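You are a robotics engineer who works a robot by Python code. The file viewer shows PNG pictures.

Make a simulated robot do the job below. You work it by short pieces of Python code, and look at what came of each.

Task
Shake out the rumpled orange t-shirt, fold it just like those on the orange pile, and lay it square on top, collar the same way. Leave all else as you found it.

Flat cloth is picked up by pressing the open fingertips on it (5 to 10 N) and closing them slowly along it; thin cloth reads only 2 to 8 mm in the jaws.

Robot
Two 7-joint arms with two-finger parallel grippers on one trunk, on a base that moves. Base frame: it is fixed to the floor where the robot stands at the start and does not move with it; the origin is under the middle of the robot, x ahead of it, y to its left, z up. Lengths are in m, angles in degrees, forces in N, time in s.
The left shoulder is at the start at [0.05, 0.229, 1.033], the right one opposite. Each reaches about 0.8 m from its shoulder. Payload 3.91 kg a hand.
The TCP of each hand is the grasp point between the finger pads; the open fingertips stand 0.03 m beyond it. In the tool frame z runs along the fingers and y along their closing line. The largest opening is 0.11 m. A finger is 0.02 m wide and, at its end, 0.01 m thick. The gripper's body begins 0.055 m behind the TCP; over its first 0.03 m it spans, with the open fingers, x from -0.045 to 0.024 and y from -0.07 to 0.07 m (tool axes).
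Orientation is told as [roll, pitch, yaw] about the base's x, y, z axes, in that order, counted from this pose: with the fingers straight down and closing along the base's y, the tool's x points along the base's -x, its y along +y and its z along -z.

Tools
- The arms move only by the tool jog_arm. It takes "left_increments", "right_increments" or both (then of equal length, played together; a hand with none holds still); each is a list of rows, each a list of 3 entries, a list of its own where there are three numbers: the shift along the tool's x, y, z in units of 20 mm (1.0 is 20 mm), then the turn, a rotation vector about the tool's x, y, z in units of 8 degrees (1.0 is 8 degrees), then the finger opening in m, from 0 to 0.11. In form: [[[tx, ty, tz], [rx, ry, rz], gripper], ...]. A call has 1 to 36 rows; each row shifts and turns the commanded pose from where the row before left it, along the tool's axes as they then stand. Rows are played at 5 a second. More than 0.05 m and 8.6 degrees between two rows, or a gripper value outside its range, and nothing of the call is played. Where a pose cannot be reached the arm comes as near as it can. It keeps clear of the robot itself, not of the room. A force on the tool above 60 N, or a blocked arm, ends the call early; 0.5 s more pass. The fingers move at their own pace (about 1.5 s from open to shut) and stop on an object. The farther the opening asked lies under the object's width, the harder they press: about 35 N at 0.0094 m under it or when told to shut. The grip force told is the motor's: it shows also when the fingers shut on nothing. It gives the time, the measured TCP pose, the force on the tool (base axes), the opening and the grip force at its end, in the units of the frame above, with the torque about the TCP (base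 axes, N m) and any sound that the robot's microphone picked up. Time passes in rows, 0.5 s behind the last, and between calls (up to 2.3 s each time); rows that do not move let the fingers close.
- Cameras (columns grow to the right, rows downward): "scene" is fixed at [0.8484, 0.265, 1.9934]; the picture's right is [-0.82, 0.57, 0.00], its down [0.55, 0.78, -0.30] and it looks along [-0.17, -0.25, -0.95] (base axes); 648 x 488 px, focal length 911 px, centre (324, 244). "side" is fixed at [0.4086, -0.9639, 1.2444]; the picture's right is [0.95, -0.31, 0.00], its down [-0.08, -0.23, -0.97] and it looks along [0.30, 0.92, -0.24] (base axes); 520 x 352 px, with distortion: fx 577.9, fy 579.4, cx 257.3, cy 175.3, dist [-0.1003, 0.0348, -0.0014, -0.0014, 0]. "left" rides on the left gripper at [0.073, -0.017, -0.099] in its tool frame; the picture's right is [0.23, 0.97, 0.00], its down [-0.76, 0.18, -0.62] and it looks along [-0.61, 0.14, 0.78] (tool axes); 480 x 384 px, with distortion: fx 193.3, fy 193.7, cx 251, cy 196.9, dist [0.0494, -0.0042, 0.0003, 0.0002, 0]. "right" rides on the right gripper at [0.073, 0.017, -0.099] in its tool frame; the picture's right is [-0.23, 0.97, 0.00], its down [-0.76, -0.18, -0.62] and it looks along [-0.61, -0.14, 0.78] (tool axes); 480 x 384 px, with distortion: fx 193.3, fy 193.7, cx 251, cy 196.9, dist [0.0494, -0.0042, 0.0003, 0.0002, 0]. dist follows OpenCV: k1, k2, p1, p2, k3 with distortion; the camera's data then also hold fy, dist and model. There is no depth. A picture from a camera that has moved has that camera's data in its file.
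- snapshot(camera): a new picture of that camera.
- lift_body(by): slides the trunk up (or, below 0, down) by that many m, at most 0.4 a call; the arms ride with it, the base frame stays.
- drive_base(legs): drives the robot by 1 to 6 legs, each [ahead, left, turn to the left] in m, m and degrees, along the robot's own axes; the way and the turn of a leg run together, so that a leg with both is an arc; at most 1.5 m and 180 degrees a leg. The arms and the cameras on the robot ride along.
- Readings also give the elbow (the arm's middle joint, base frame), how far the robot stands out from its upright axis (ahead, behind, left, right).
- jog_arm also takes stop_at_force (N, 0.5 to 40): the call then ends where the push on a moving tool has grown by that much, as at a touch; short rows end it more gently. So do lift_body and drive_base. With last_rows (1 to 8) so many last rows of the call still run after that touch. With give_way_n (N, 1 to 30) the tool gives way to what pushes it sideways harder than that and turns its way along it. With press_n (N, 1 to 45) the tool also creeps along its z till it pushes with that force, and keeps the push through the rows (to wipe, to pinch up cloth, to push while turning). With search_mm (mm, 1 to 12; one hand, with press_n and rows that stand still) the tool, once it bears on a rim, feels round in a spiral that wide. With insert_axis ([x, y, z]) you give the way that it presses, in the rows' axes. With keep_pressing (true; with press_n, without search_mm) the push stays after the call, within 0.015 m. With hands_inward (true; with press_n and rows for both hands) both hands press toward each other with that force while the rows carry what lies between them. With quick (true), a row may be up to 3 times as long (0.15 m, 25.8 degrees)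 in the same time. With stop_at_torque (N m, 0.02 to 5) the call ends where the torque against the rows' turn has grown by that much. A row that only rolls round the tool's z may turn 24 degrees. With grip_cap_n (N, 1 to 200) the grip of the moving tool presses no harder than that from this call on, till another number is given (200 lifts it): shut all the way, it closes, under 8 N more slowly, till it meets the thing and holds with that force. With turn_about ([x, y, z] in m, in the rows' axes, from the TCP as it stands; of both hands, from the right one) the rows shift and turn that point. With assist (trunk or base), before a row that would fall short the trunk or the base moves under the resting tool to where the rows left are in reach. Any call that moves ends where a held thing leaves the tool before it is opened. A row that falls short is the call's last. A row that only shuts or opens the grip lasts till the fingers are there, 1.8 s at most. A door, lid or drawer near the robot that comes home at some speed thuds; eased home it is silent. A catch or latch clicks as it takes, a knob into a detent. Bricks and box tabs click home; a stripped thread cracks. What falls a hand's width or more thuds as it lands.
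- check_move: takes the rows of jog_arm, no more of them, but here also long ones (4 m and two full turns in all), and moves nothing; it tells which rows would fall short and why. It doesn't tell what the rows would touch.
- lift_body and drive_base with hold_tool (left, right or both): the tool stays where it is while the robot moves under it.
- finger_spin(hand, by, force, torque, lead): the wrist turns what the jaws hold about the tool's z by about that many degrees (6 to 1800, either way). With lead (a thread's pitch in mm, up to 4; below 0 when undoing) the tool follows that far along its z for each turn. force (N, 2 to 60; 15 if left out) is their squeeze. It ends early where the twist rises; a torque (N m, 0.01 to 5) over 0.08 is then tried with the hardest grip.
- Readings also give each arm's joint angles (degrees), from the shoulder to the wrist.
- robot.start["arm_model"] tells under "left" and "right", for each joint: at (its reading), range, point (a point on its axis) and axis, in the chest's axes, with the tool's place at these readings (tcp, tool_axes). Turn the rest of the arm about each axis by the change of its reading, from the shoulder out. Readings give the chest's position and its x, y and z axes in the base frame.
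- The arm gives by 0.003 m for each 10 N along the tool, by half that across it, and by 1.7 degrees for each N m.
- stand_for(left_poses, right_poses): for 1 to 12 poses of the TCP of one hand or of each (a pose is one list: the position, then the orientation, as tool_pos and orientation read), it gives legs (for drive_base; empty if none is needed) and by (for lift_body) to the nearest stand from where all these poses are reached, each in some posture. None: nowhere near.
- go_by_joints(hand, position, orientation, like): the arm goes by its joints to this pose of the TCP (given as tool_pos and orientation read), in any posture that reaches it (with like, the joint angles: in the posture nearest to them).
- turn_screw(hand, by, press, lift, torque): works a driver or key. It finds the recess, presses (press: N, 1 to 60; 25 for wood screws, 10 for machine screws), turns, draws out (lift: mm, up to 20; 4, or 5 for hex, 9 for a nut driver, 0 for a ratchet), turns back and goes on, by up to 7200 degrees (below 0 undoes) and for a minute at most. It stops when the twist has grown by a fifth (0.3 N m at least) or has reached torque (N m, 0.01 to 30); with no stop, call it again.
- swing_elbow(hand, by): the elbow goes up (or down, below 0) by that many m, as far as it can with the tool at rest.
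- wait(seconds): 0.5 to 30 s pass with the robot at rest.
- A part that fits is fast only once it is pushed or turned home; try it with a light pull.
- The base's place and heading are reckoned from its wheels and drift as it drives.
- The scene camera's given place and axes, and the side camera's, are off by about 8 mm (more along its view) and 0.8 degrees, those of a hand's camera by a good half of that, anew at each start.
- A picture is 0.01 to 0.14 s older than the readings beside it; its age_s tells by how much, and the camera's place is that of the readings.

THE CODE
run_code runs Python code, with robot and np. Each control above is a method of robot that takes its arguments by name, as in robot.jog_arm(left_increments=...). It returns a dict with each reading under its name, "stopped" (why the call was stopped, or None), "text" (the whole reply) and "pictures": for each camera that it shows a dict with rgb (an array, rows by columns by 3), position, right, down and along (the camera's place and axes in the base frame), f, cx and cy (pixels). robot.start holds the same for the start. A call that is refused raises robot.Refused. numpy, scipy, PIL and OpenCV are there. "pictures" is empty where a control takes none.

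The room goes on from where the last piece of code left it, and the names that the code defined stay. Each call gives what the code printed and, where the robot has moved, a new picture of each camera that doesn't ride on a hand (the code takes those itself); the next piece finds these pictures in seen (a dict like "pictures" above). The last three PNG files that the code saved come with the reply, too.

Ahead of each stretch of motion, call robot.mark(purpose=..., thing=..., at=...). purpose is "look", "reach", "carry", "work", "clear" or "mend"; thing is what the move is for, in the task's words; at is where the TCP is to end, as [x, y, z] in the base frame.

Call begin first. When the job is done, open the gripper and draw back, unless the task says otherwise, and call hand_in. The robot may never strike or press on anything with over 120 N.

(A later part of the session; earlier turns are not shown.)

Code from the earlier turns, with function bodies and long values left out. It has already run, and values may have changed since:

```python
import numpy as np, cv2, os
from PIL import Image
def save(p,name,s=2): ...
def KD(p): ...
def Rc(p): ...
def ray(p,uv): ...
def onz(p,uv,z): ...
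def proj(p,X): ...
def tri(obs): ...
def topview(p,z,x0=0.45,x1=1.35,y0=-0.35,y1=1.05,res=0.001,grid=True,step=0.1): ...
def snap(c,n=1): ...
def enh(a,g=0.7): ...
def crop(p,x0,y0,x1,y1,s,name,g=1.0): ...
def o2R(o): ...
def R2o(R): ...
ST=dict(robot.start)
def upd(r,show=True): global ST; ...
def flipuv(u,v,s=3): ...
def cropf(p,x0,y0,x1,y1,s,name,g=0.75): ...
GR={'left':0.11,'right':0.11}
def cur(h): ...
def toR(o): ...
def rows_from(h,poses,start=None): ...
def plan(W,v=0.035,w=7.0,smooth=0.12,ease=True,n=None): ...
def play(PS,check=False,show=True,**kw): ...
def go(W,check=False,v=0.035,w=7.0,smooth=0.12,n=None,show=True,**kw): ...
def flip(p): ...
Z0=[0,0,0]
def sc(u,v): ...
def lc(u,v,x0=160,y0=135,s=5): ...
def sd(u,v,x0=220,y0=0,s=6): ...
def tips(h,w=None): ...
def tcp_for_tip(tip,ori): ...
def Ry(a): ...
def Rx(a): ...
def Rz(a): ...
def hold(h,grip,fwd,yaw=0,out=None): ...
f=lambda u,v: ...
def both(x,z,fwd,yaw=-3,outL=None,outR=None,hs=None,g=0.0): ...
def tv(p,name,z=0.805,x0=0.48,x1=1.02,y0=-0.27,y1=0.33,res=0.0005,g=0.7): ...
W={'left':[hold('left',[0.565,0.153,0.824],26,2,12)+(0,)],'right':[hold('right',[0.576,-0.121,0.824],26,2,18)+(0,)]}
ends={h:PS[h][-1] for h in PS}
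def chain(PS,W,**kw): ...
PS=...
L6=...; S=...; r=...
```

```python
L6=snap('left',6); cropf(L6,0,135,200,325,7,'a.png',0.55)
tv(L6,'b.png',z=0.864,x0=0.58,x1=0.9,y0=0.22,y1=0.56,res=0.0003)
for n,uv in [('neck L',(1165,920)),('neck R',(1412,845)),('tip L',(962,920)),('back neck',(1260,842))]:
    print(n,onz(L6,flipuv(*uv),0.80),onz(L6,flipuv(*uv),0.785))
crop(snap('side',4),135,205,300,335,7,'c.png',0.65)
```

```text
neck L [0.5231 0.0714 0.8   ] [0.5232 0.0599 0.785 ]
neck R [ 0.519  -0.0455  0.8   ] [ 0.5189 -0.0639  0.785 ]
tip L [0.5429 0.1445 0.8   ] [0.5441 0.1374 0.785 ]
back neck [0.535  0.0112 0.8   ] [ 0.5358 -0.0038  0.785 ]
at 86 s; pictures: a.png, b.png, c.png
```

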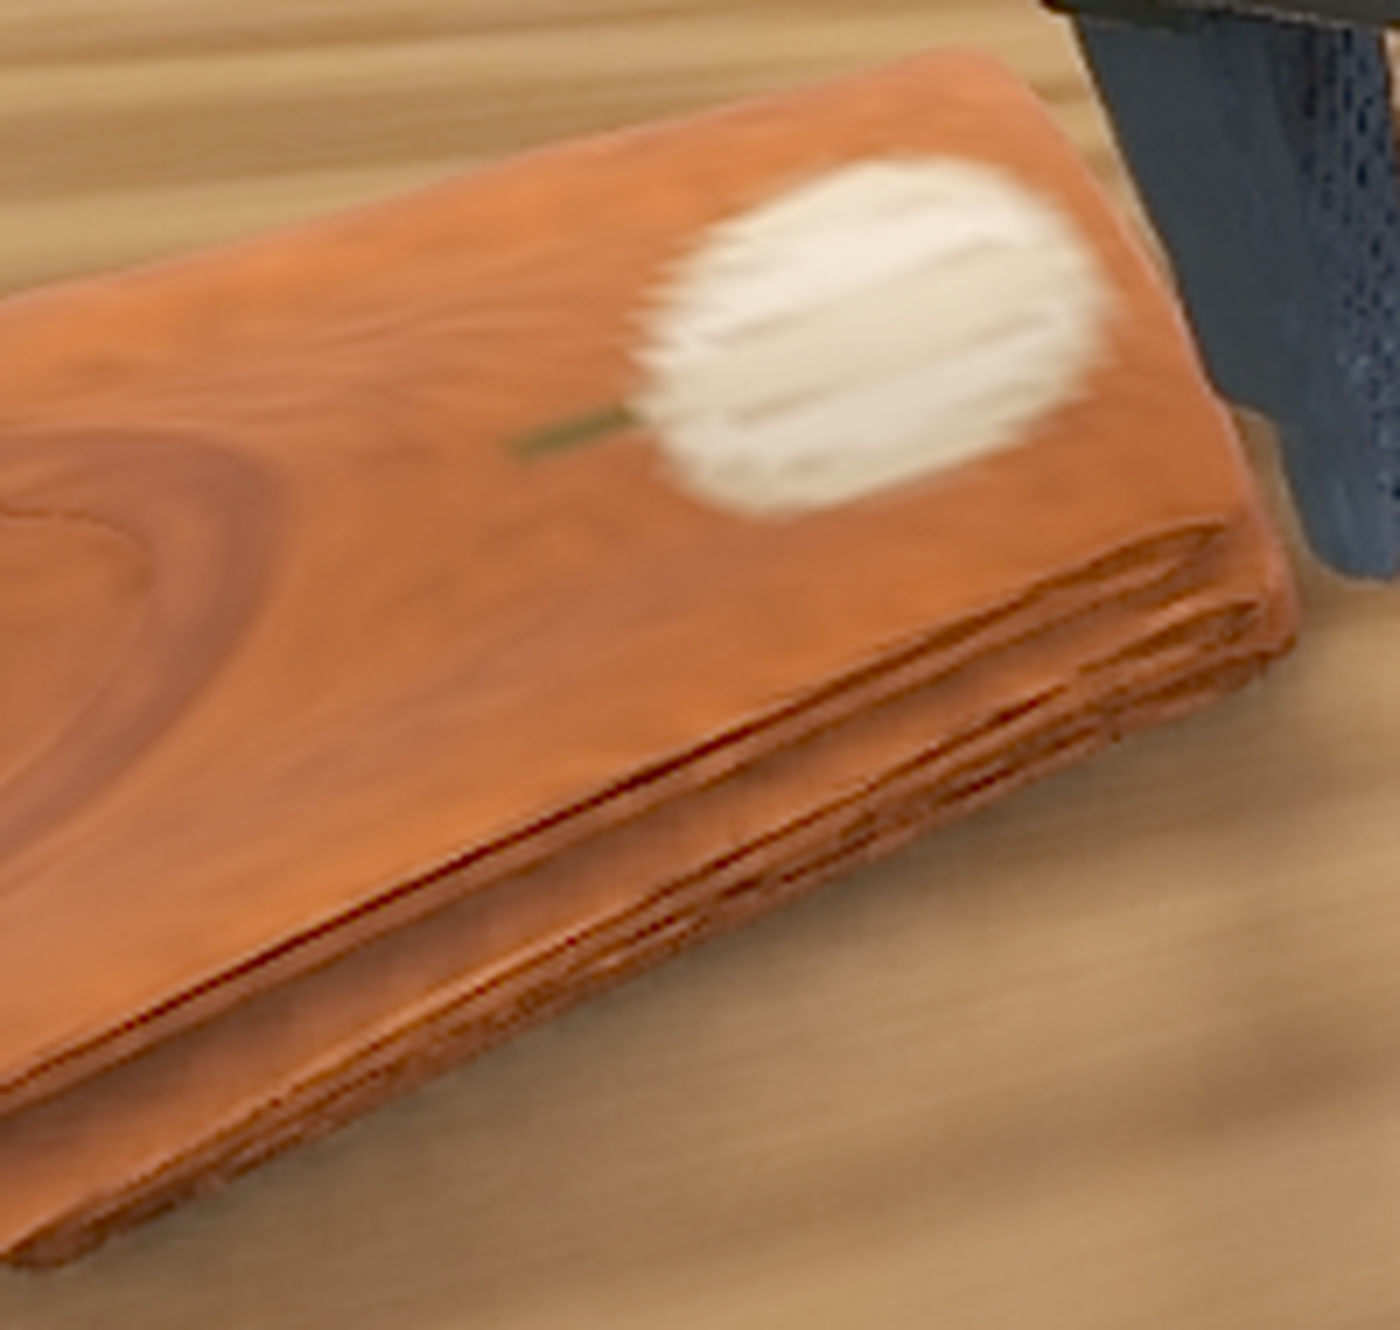

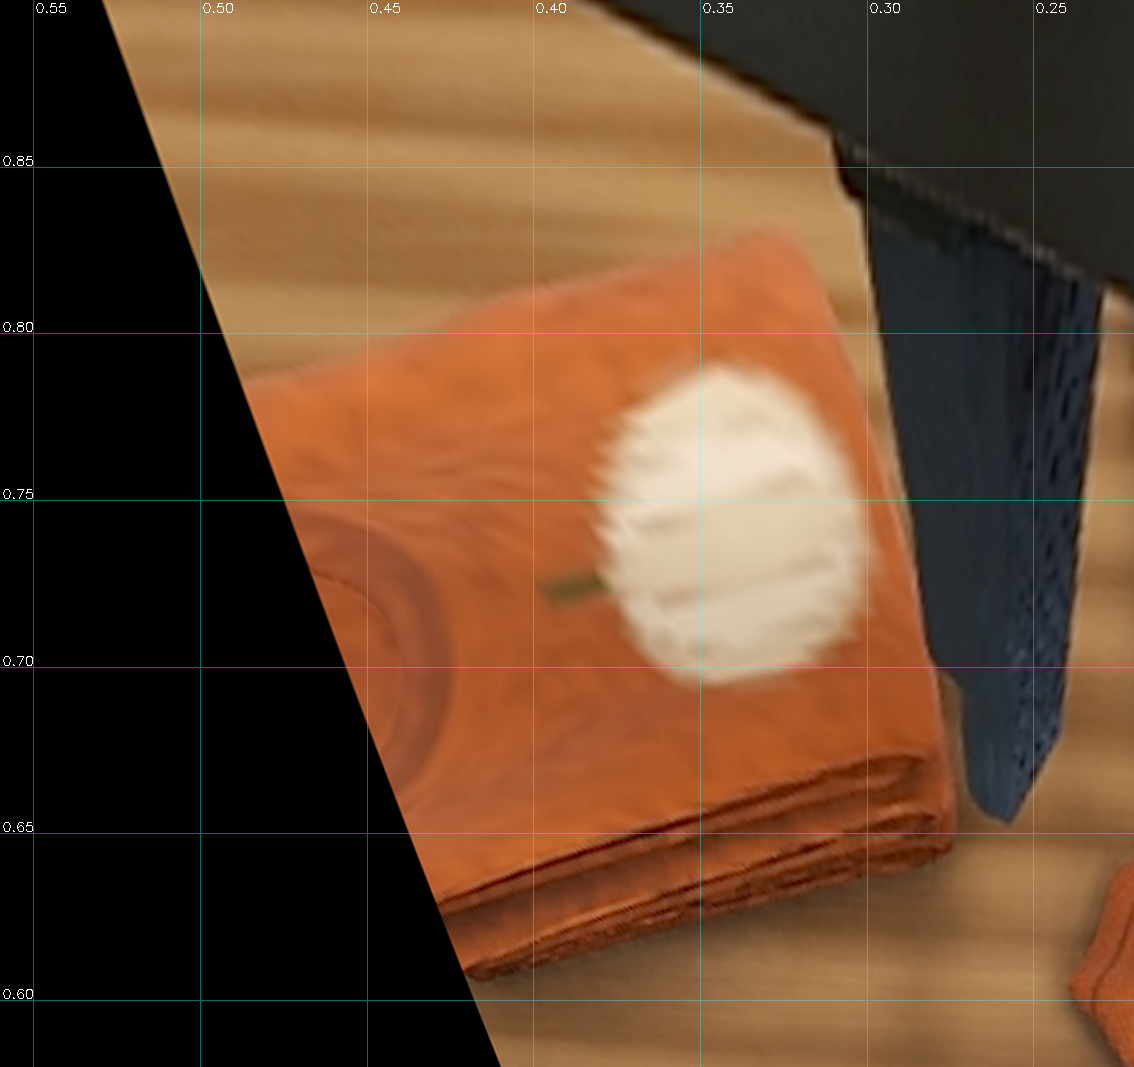

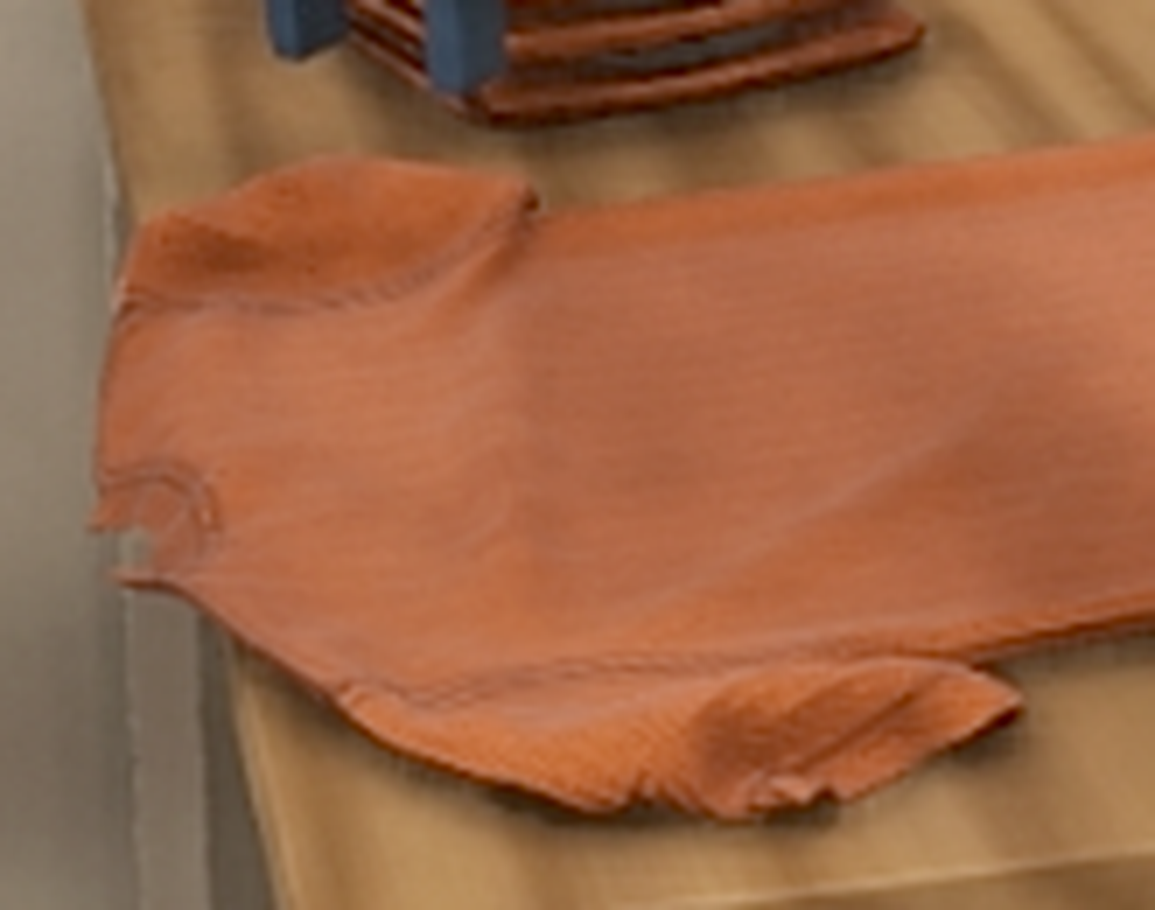

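```python
AX=4.7; O=np.array([0.69,0.0215,0.80])
def SH(u,v,z=0.0): return O+Rz(AX)@np.array([u,v,z])
def SHinv(p): return Rz(AX).T@(np.array(p)-O)
def pinchR(h,fwd,side=0,yaw=0):
    return Rz(AX+yaw)@Rx(side)@Ry(-fwd)@o2R([0,0,0 if h=='left' else 180])
def tip2(tip,R,g): return (np.array(tip,float)-R[:,2]*0.03,R,g)
print(pinchR('left',15,35)[:,2], SHinv([0.645,0.23,0.8]),SHinv([0.933,0.2,0.8]))
robot.mark(purpose='reach',thing="t-shirt's left side: cuff and hem",at=[0.875,0.19,0.86])
r=upd(robot.drive_base(legs=[[0.062,-0.03,0]])); print(ST['robot x, y, heading'],ST['chest position'])
RL=pinchR('left',15); RR=pinchR('right',8)
W={'left':[tip2([0.80,0.2,0.91],RL,0.036),tip2(SH(0.207,0.153,0.03),RL,0.036)],
   'right':[tip2([0.64,0.12,0.91],pinchR('right',8,0,15),0.04),tip2(SH(-0.028,0.21,0.04),RR,0.04)]}
PS=plan(W)
r=play(PS,check=True)
```

```text
[ 0.2126  0.5734 -0.7912] [-0.0278  0.2115  0.    ] [0.2568 0.158  0.    ]
t 87.1 stopped: None
  left [0.6628, 0.2118, 0.9606] [-0.1, -5.0, -30.0] F [-0.1, -0.3, 0.1] w 0.0377 gf 0.0 elb [0.5669, 0.5049, 1.205]
  right [0.6521, -0.0592, 0.9606] [0.1, 4.9, -139.9] F [0.0, 0.2, -0.1] w 0.0389 gf 0.1 elb [0.616, -0.3631, 1.2101]
[0.3173, 0.0436, 0.0] [0.3177, 0.0437, 1.1513]
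11 rows; every row is in reach
at 87 s; pictures: scene, side
```

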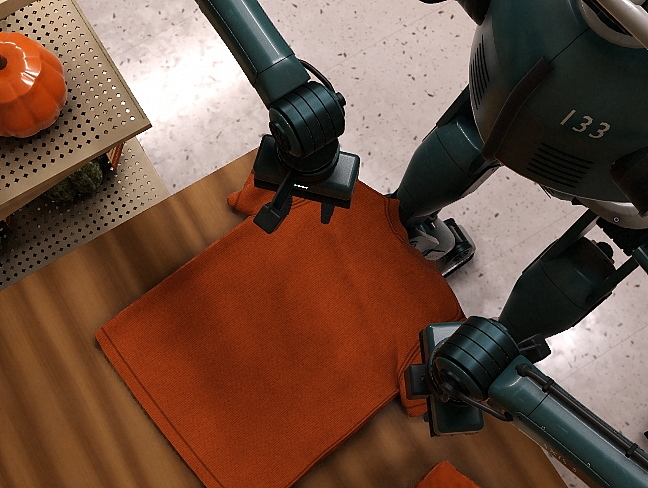

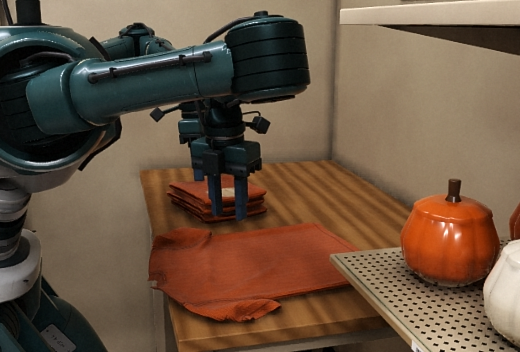

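```python
r=play(PS); print(ST['left_joint angles'],ST['right_joint angles'])
def lr(name='lr.png',g=0.7,box=(110,110,370,330),s=4):
    global L7,R7
    L7=snap('left');R7=snap('right')
    x0,y0,x1,y1=box
    a=np.hstack([flip(L7)[y0:y1,x0:x1],flip(R7)[y0:y1,x0:x1]])
    Image.fromarray(enh(a,g)).resize((a.shape[1]*s,a.shape[0]*s),Image.LANCZOS).save(name)
def lrL(u,v): return lc(u,v,110,110,4)
def lrR(u,v): return lc(u-1040,v,110,110,4)
lr()
```

```text
t 89.7 stopped: None
  left [0.8758, 0.1905, 0.8585] [0.2, -14.9, 4.7] F [0.2, -1.0, 0.3] w 0.0377 gf 0.1 elb [0.6489, 0.4049, 1.1449]
  right [0.6409, 0.2289, 0.8702] [0.0, 8.2, -175.4] F [0.0, 0.4, 0.0] w 0.0389 gf 0.0 elb [0.6519, -0.058, 1.1459]
  | left joints allow a turn about the tool's z of: [230.0, -110.0]
  | right joints allow a turn about the tool's z of: [70.0, -270.0]
[90.0, 28.6, -110.2, 84.0, 77.7, -63.1, 65.4] [90.0, -20.6, -107.3, 81.3, -95.7, 74.0, 99.3]
at 90 s; pictures: scene, side
```

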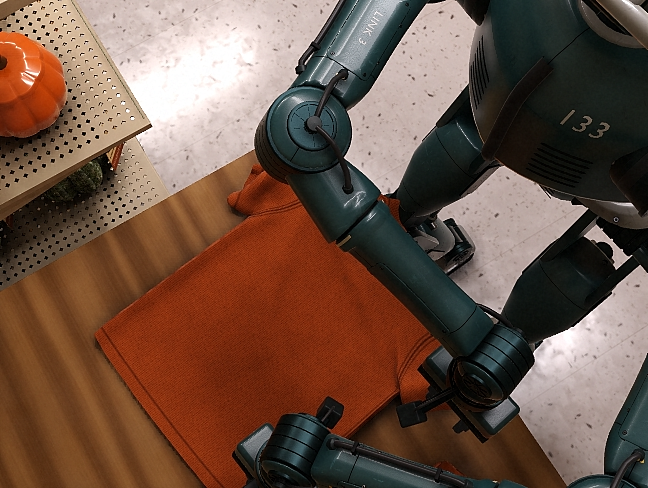

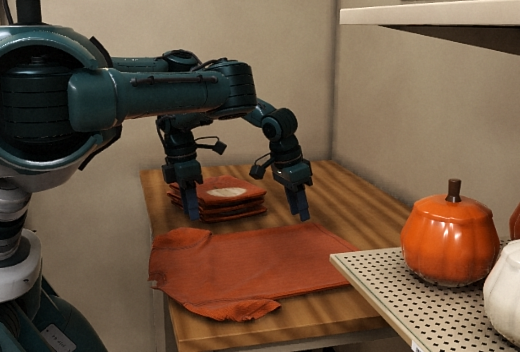

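```python
def lr(name='lr.png',g=0.7,marks=None):
    global L7,R7
    L7=snap('left');R7=snap('right'); ims=[]
    for h,p in(('left',L7),('right',R7)):
        a=cv2.resize(enh(flip(p)[120:340,120:355],g),None,fx=4,fy=4,interpolation=cv2.INTER_LANCZOS4)
        for X in (marks or {}).get(h,[]):
            u=proj(p,X)[0]; cv2.circle(a,(int((479-u[0]-120+.5)*4),int((383-u[1]-120+.5)*4)),4,(0,255,0),-1)
        ims.append(a)
    Image.fromarray(np.hstack(ims)).save(name)
def lrL(u,v): return lc(u,v,120,120,4)
def lrR(u,v): return lc(u-940,v,120,120,4)
def foot(h,z=0.803):
    p,R=cur(h); w=ST[h+'_grip_width']; t=p+R[:,2]*0.03
    return [np.r_[(t+R[:,1]*s*w/2+R[:,0]*k*0.01)[:2],z] for s in(1,-1) for k in(1,-1)]
lr(marks={h:foot(h) for h in('left','right')})
```

```text
at 90 s; pictures: lr.png
```

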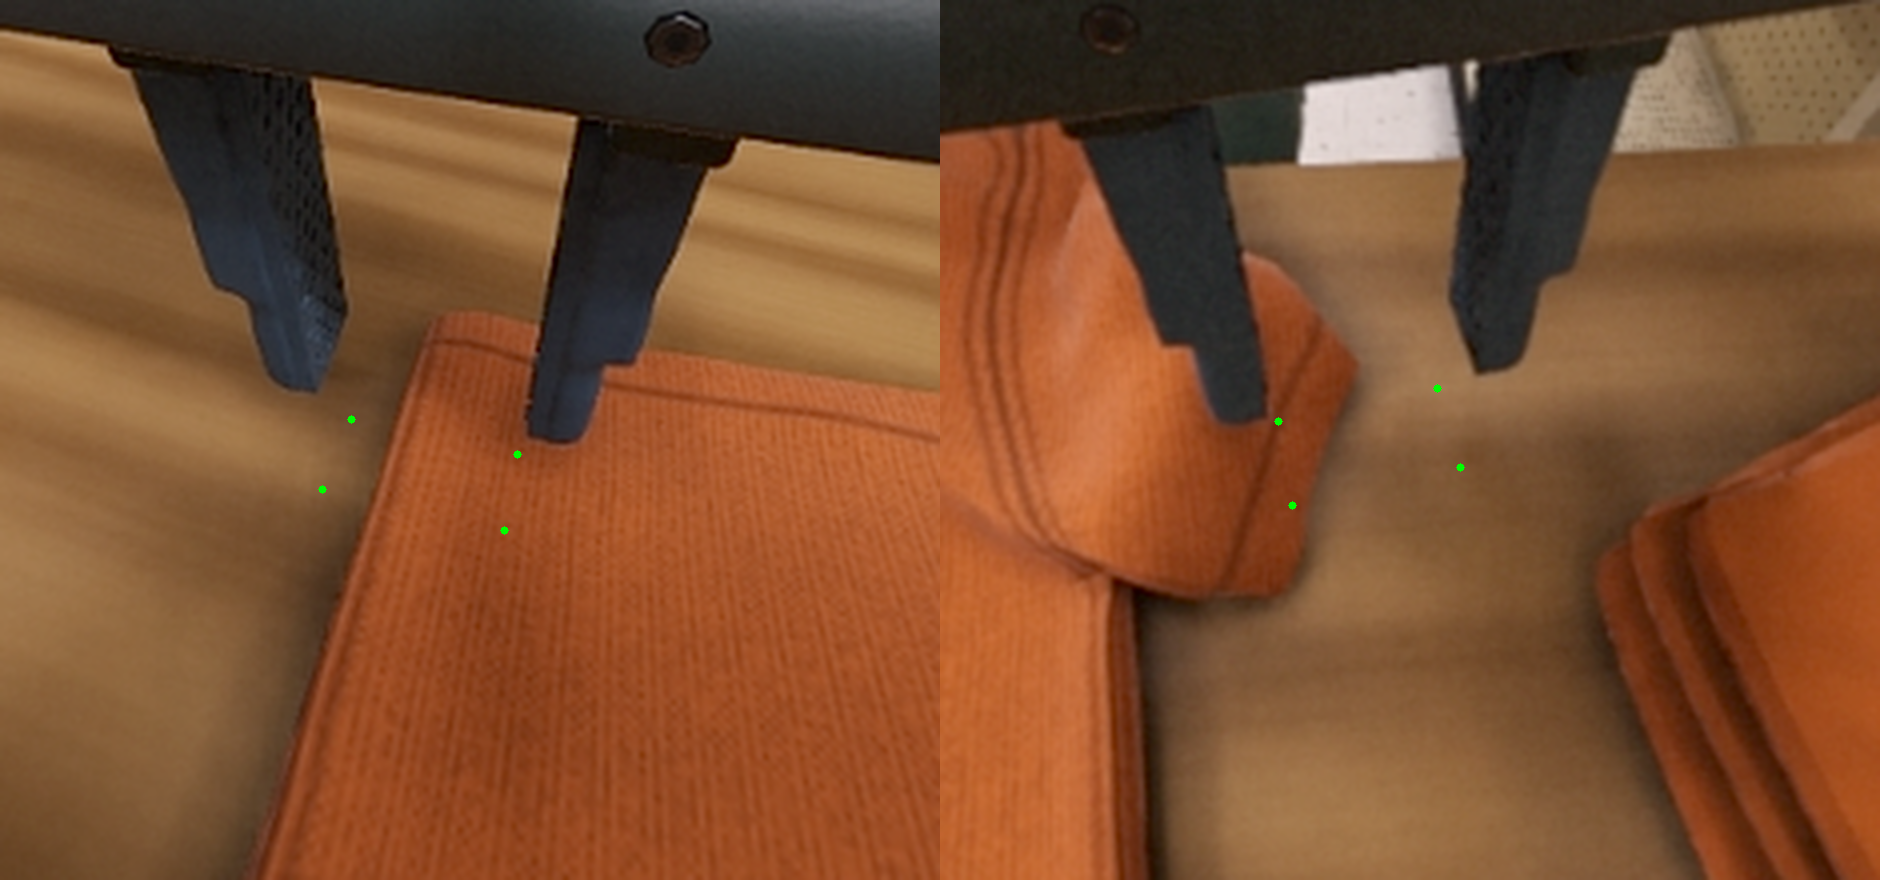

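```python
def tipof(h): p,R=cur(h); return p+R[:,2]*0.03
def pinch(inward,press=6,w0=None,keep=1.0,wait=3):
    rows={}
    for h,dv in inward.items():
        p,R=cur(h); w=w0 or GR[h]; s=np.sign(R[:,1]@np.array(dv))
        ws=list(np.linspace(w,0.014,max(2,int(round((w-0.014)/0.006))+1)))
        rows[h]=(s,ws)
    n=max(len(x[1]) for x in rows.values()); out={}
    for h,(s,ws) in rows.items():
        ws=list(np.linspace(ws[0],0.014,n)); rr=[[Z0,Z0,ws[0]]]*wait
        for a,b in zip(ws[:-1],ws[1:]): rr.append([[0,keep*s*(a-b)/2/0.02,0],Z0,float(b)])
        rr+=[[[0,keep*s*0.005/0.02,0],Z0,0.0],[Z0,Z0,0.0],[Z0,Z0,0.0]]
        out[h+'_increments']=rr; GR[h]=0.0
    return upd(robot.jog_arm(press_n=press,**out))
tl=tipof('left'); tr=tipof('right')
W={'left':[tip2([tl[0]+0.004,tl[1]+0.003,0.82],RL,0.038),tip2([tl[0]+0.004,tl[1]+0.003,0.808],RL,0.038)],
   'right':[tip2([0.641,0.214,0.83],RR,0.038),tip2([0.641,0.214,0.807],RR,0.038)]}
r=go(W,v=0.012)
robot.mark(purpose='work',thing="t-shirt's left side: pinch and fold in",at=SH(0.207,0.048,0.045).tolist())
r=pinch({'left':[0,-1,0],'right':[0,-1,0]})
print(tipof('left'),tipof('right'))
lr()
```

```text
t 91.3 stopped: None
  left [0.8806, 0.1938, 0.8376] [-0.2, -15.0, 4.8] F [0.1, -0.5, 0.4] w 0.0377 gf 0.1 elb [0.6501, 0.4008, 1.1361]
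  right [0.6368, 0.2128, 0.8362] [-0.3, 7.8, -175.3] F [0.0, 0.3, 0.1] w 0.0359 gf 0.0 elb [0.6552, -0.069, 1.1299]
  | left joints allow a turn about the tool's z of: [230.0, -110.0]
  | right joints allow a turn about the tool's z of: [70.0, -270.0]
t 93.5 stopped: None
  left [0.8844, 0.1768, 0.8319] [-0.4, -15.2, 4.7] F [0.0, 0.2, 5.8] w 0.0022 gf 34.6 elb [0.656, 0.3859, 1.1299]
  right [0.6387, 0.1971, 0.8321] [-0.2, 8.0, -175.3] F [0.1, 1.8, 6.8] w 0.0022 gf 35.2 elb [0.6601, -0.082, 1.13]
  | left joints allow a turn about the tool's z of: [230.0, -110.0]
  | right joints allow a turn about the tool's z of: [70.0, -270.0]
[0.8923 0.1772 0.803 ] [0.6429 0.1975 0.8024]
at 94 s; pictures: scene, side, lr.png
```

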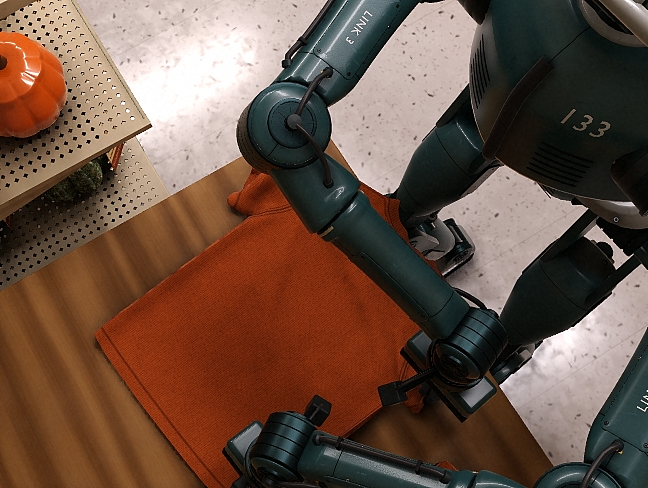

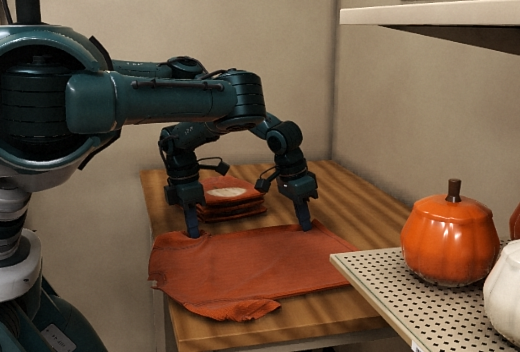

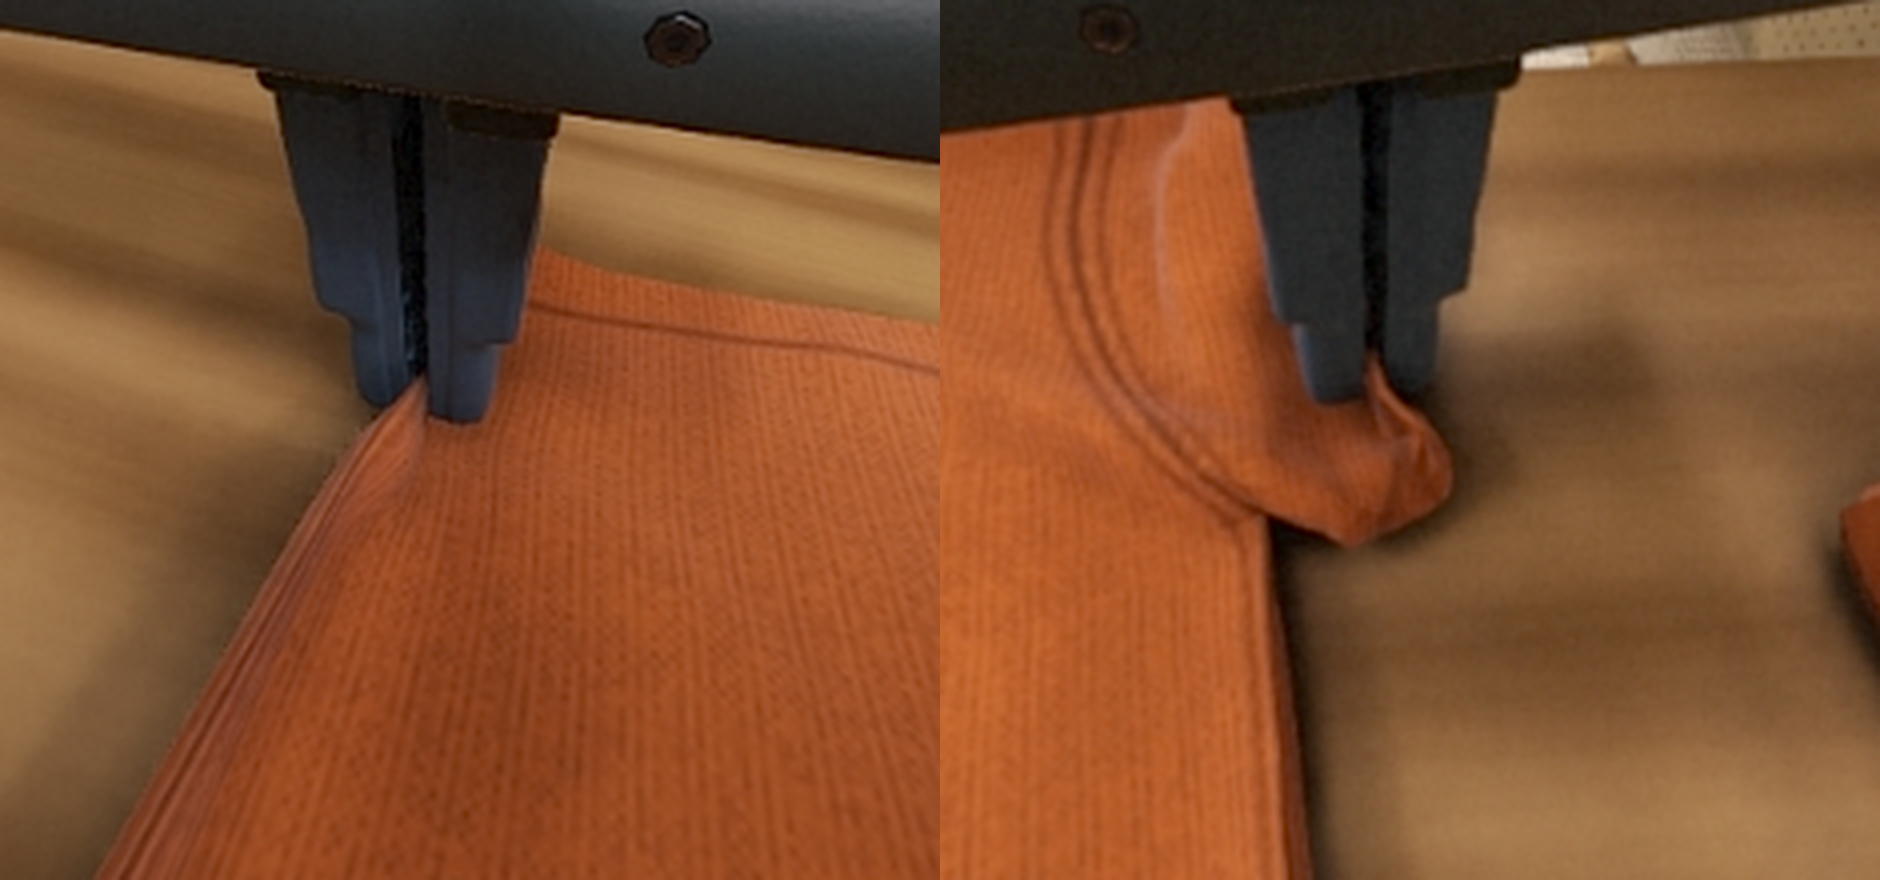

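```python
def foldpath(spec,sgn,N=14,tilt=35):
    PS={}
    for h,(vend,hh,zend,fwd,du) in spec.items():
        u0,v0,z0=SHinv(tipof(h)); ps=[]
        for i in range(1,N+1):
            t=i/N; th=np.pi*t
            v=(v0+vend)/2+(v0-vend)/2*np.cos(th); z=z0+(zend-z0)*t+hh*np.sin(th)
            ph=tilt*np.clip((t-0.3)/0.7,0,1)
            ps.append(tip2(SH(u0+du*t,v,z),pinchR(h,fwd,sgn*ph),0.0))
        PS[h]=ps
    return PS
print(SHinv(tipof('left')),SHinv(tipof('right')))
PS=foldpath({'left':(0.045,0.035,0.02,15,0),'right':(-0.008,0.075,0.024,8,0)},+1)
r=play(PS,check=True)
if 'every row' in r['text']:
    r=play(PS); print(SHinv(tipof('left')),SHinv(tipof('right')))
    S=snap('scene'); tv(S,'a.png'); L7=snap('left');R7=snap('right')
    save(enh(flip(L7),0.7),'l.png',2);save(enh(flip(R7),0.7),'r.png',2)
```

```text
[0.2143 0.1386 0.003 ] [-0.0326  0.1793  0.0024]
14 rows; every row is in reach
t 96.9 stopped: None
  left [0.8931, 0.0668, 0.8407] [36.0, -12.2, -3.9] F [0.0, -0.8, 0.0] w 0.0022 gf 35.5 elb [0.648, 0.153, 1.091]
  right [0.6561, -0.0077, 0.8461] [-35.1, 6.4, -180.0] F [-0.9, 0.3, 0.2] w 0.0022 gf 35.1 elb [0.5951, -0.394, 1.1099]
  | left joints allow a turn about the tool's z of: [220.0, -120.0]
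  | right joints allow a turn about the tool's z of: [100.0, -310.0]
[0.2138 0.0452 0.017 ] [-0.032  -0.0094  0.0217]
at 98 s; pictures: scene, side, a.png, l.png, r.png
```

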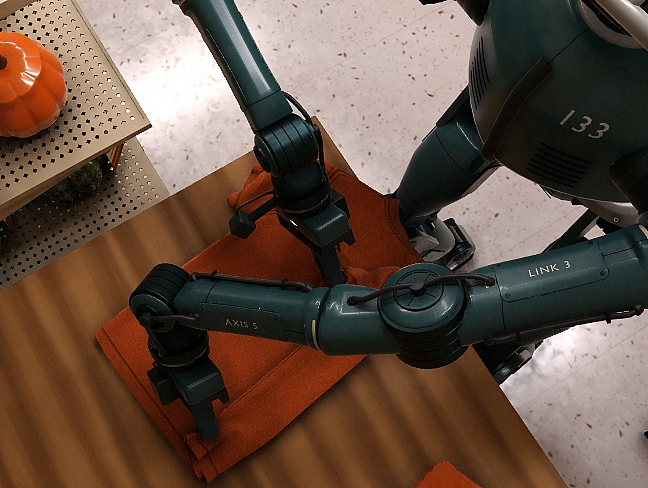

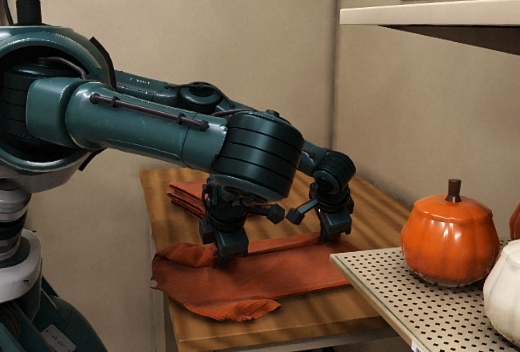

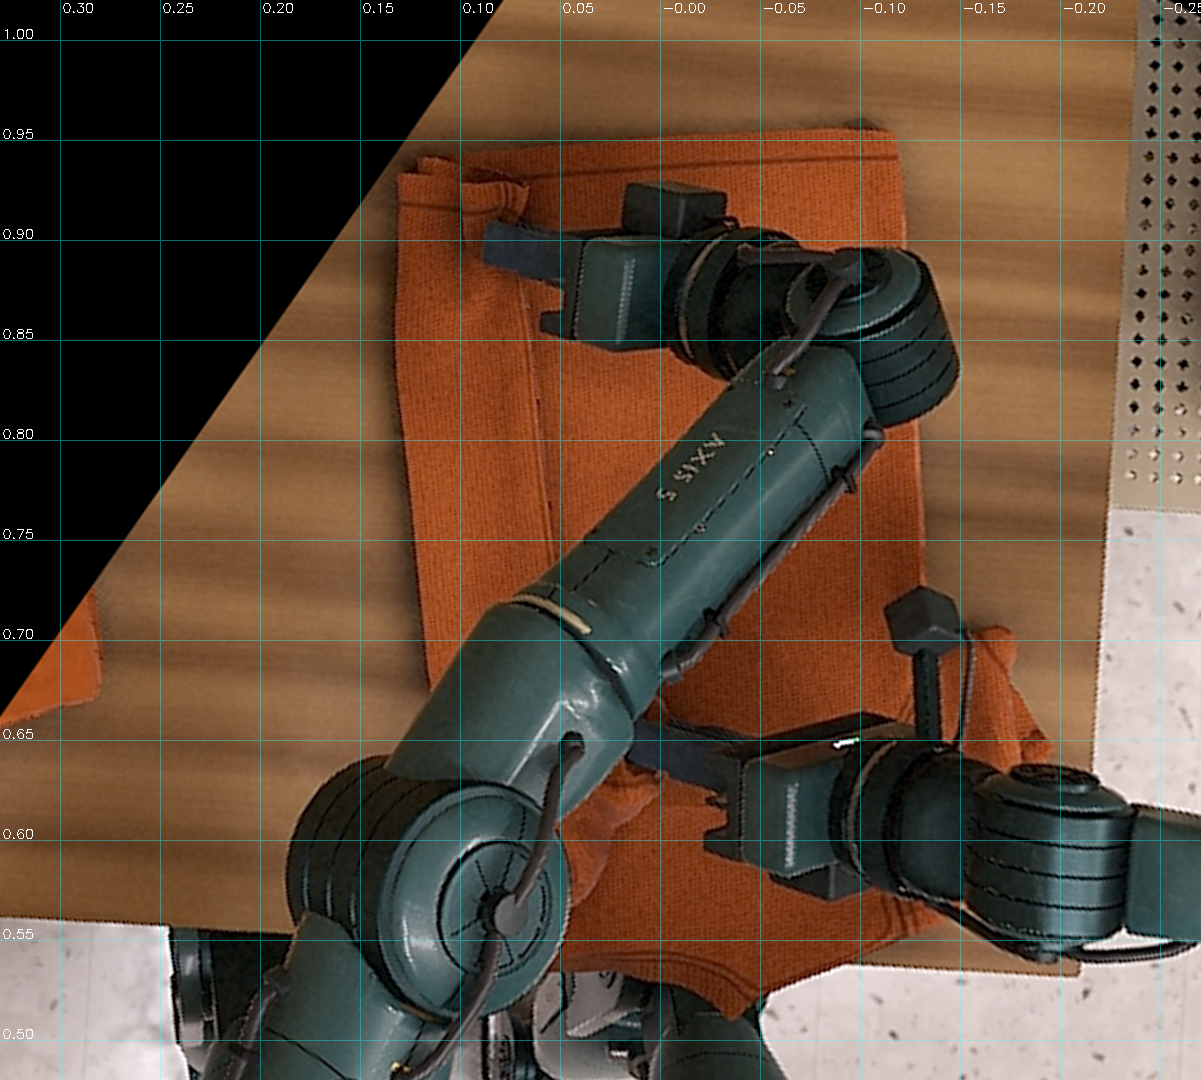

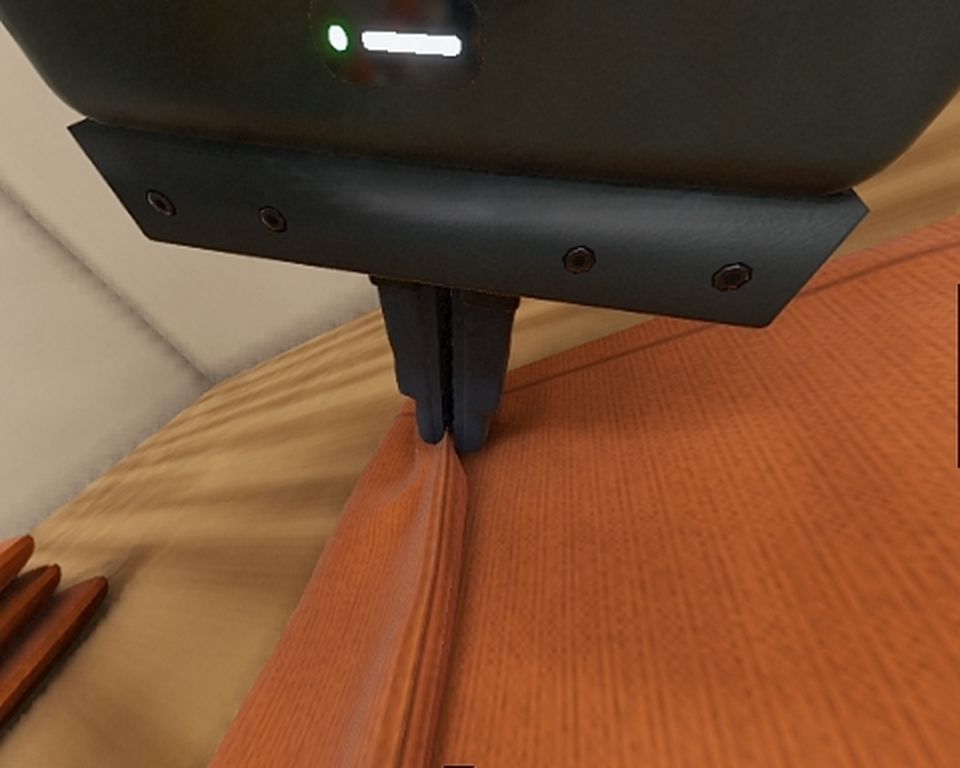

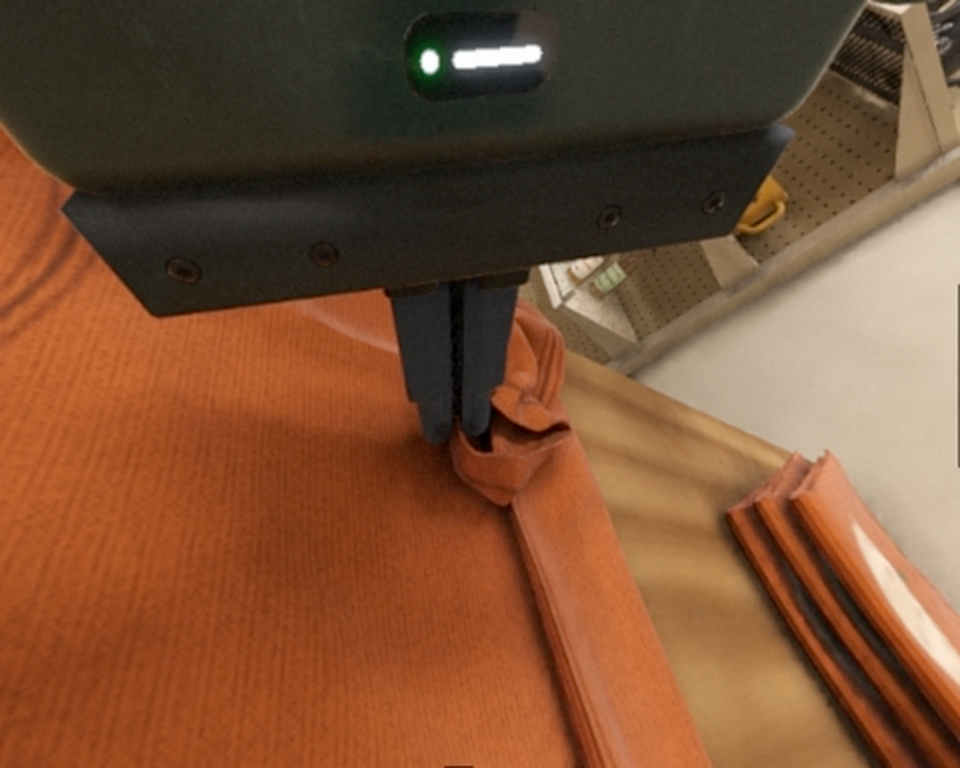

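```python
W={'left':[tip2(SH(0.213,0.031,0.018),pinchR('left',15,35),0)],'right':[tip2(SH(-0.030,-0.03,0.022),pinchR('right',8,35),0)]}
r=go(W,check=True,v=0.008)
if 'every row' in r['text']:
    r=go(W,v=0.008)
    S=snap('scene'); tv(S,'a.png'); R7=snap('right',2); cropf(R7,130,130,330,330,5,'r.png',0.65)
    crop(snap('side',2),135,205,365,335,6,'c.png',0.65)
```

```text
5 rows; every row is in reach
t 101.8 stopped: None
  left [0.8936, 0.0525, 0.8411] [36.0, -12.1, -3.9] F [0.4, -0.8, 0.2] w 0.0022 gf 34.8 elb [0.6329, 0.1301, 1.0751]
  right [0.66, -0.0274, 0.8468] [-35.0, 6.4, -179.9] F [-1.1, 0.3, 0.3] w 0.0022 gf 35.3 elb [0.5821, -0.4082, 1.116]
  | left joints allow a turn about the tool's z of: [220.0, -120.0]
  | right joints allow a turn about the tool's z of: [100.0, -290.0]
at 104 s; pictures: scene, side, a.png, r.png, c.png
```

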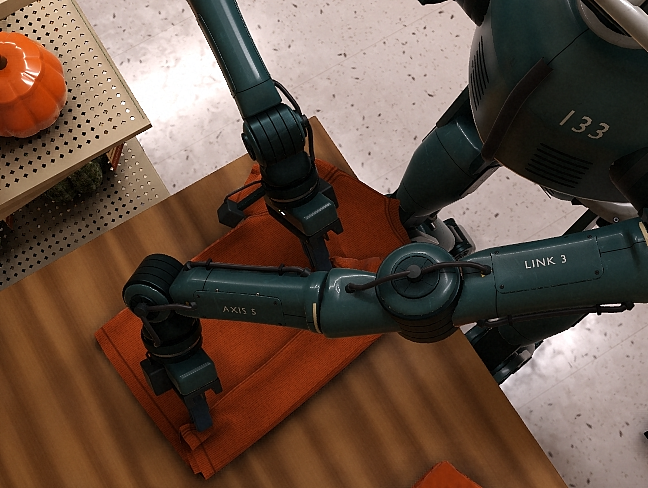

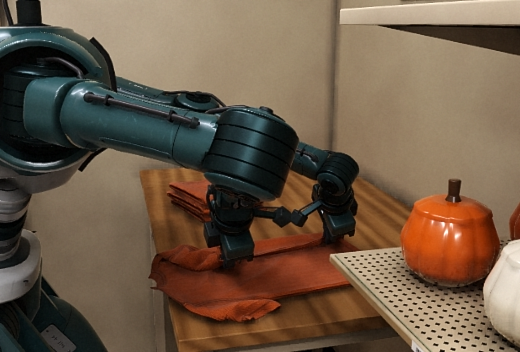

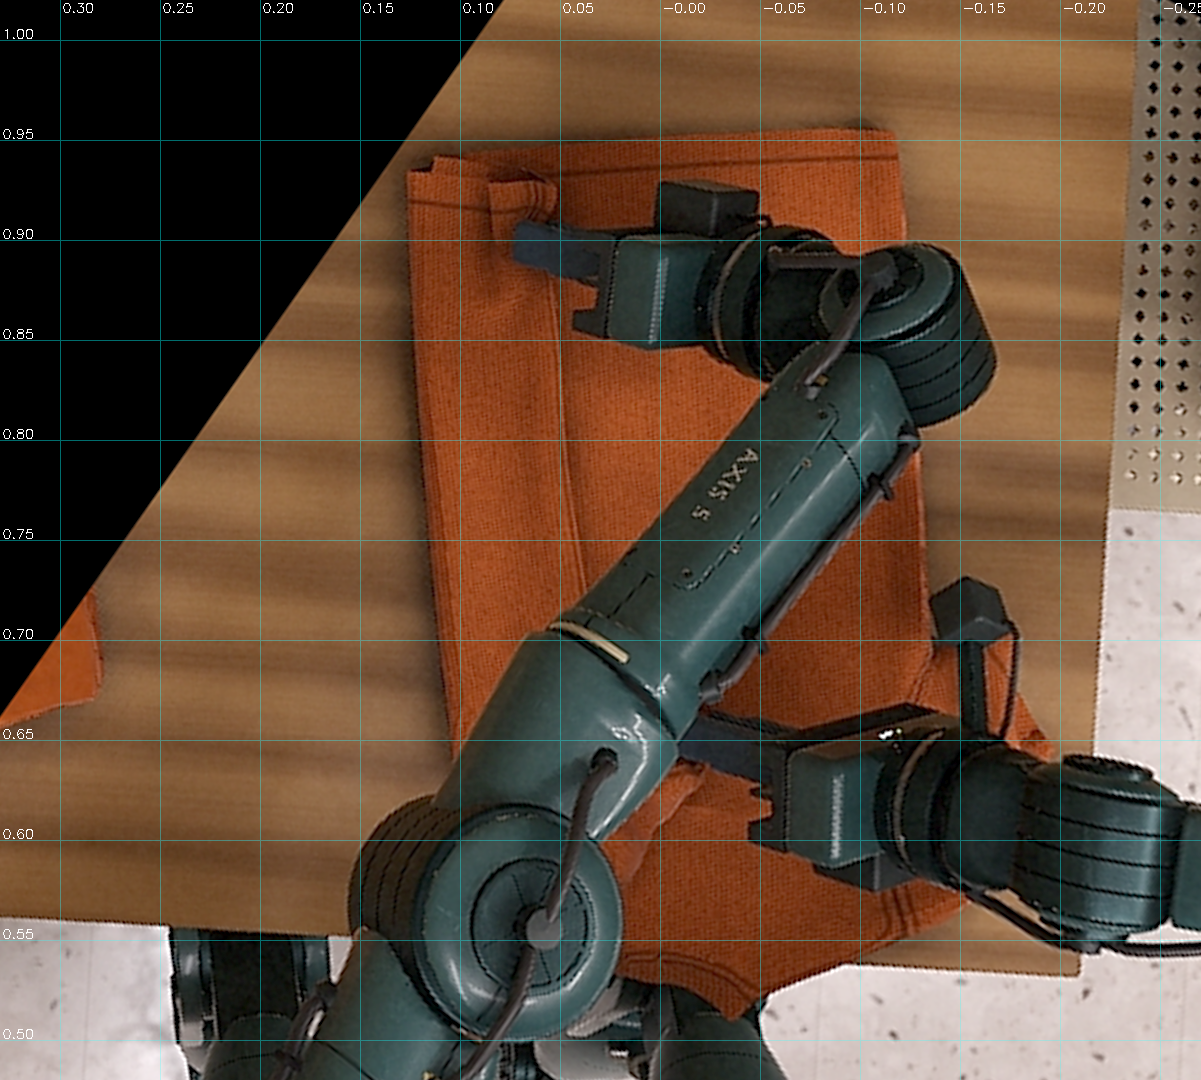

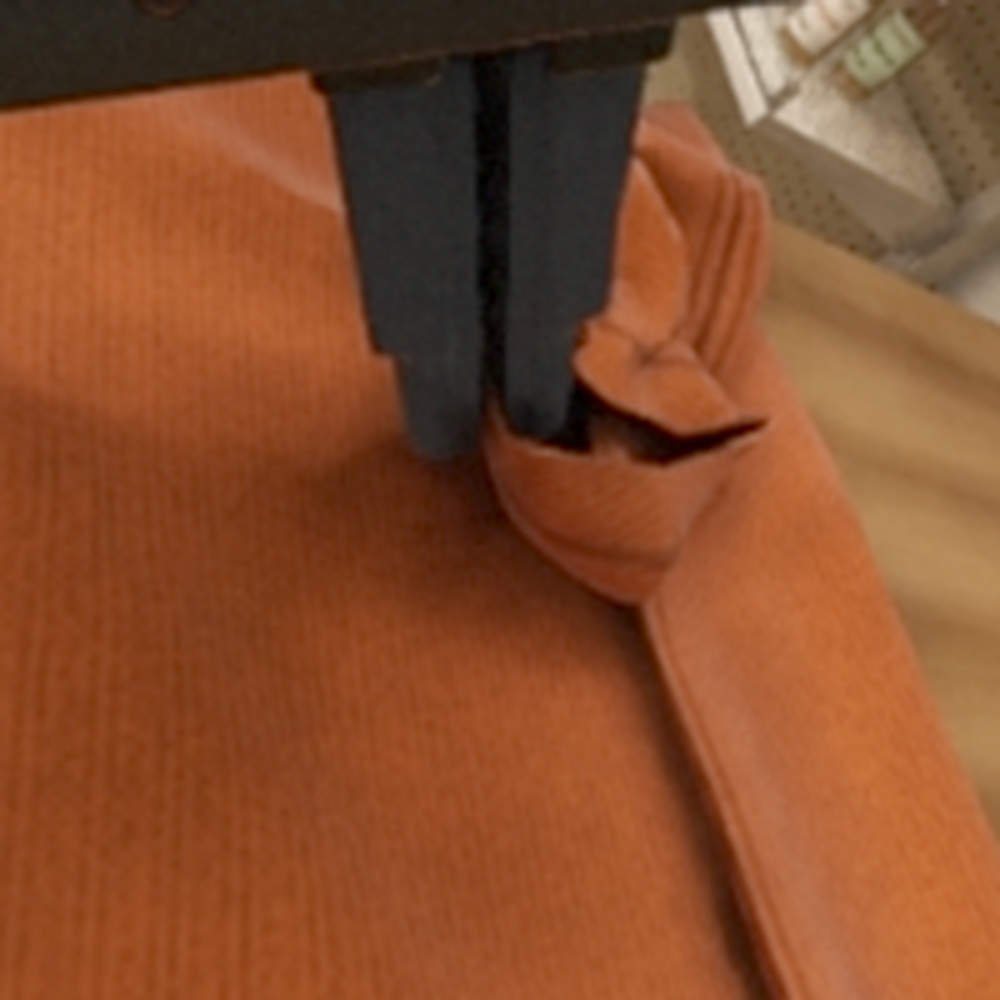

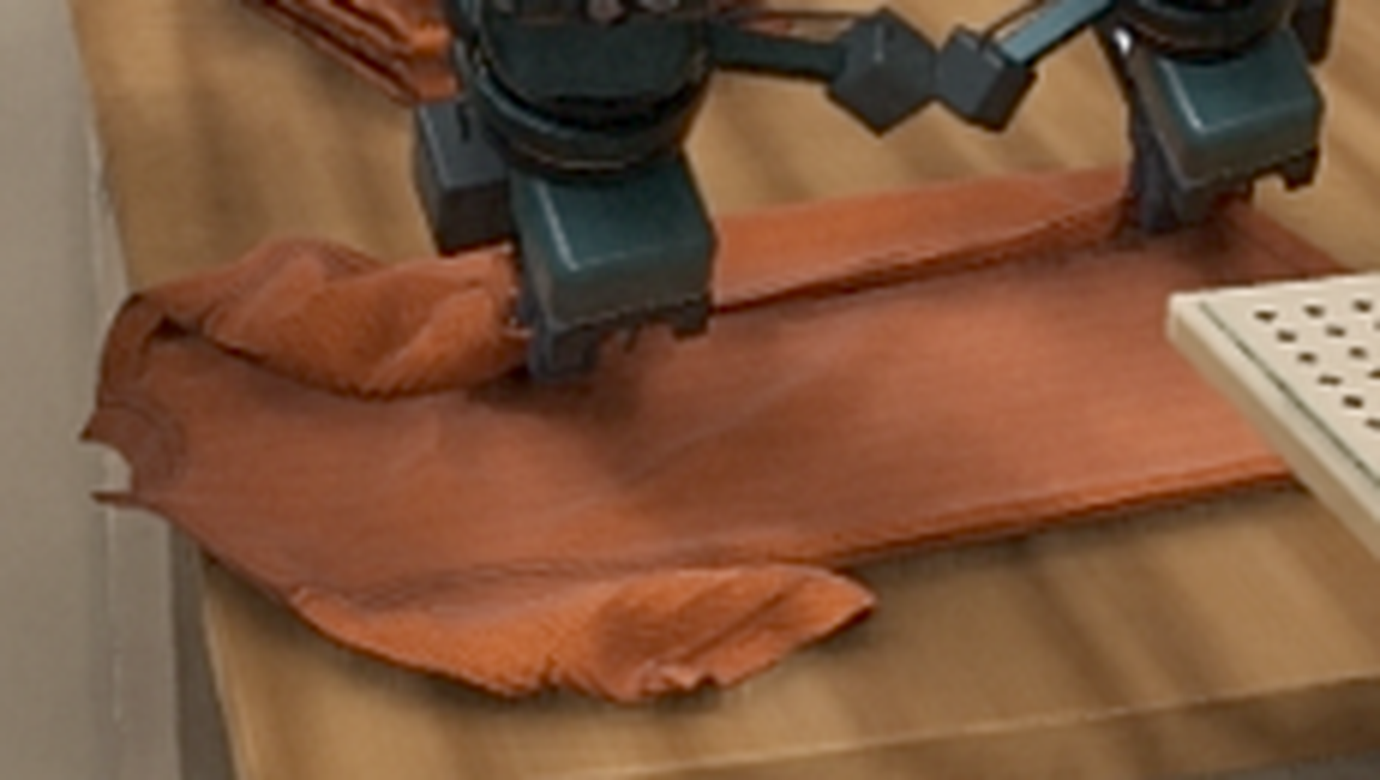

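```python
def release(hs,g=0.022,up=0.004,slide=None):
    PS={}
    for h in hs:
        p,R=cur(h); z=R[:,2]; e=np.array([0,0,1.]); s=np.array(slide[h]) if slide else np.zeros(3)
        PS[h]=[(p+e*up*0.5,R,g),(p+e*up,R,g),(p+e*up-z*0.004+s*0.2,R,g),(p+e*up-z*0.014+s*0.6,R,g),(p+e*up-z*0.03+s,R,g)]
    return PS
PS=release(['left','right'],slide={'left':[0,-0.012,0],'right':[0,-0.012,0]})
PS=chain(PS,{'left':[tip2([0.85,0.05,0.89],pinchR('left',12,20),0.03),tip2([0.63,0.17,0.93],pinchR('left',5,0,-25),0.04)],
             'right':[tip2([0.66,-0.07,0.885],pinchR('right',8,20),0.03),tip2([0.77,-0.13,0.92],pinchR('right',15,0),0.038)]})
r=play(PS,check=True)
if 'every row' in r['text']:
    robot.mark(purpose='clear',thing="t-shirt's left flap",at=[0.63,0.17,0.96])
    r=play(PS)
    S=snap('scene',2); tv(S,'a.png'); L7=snap('left'); save(enh(flip(L7),0.7),'l.png',3)
    crop(snap('side',2),135,205,365,335,6,'c.png',0.65)
```

```text
17 rows; left hand would fall short: row 4, 5 (row 4: joint 2 at its end (1 is at the shoulder); short by 0.007 m and 0.0 degrees; another posture of the arm reaches the last pose; with assist the robot looks for a place from which the rows are in reach)
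at 107 s; pictures: scene, side
```

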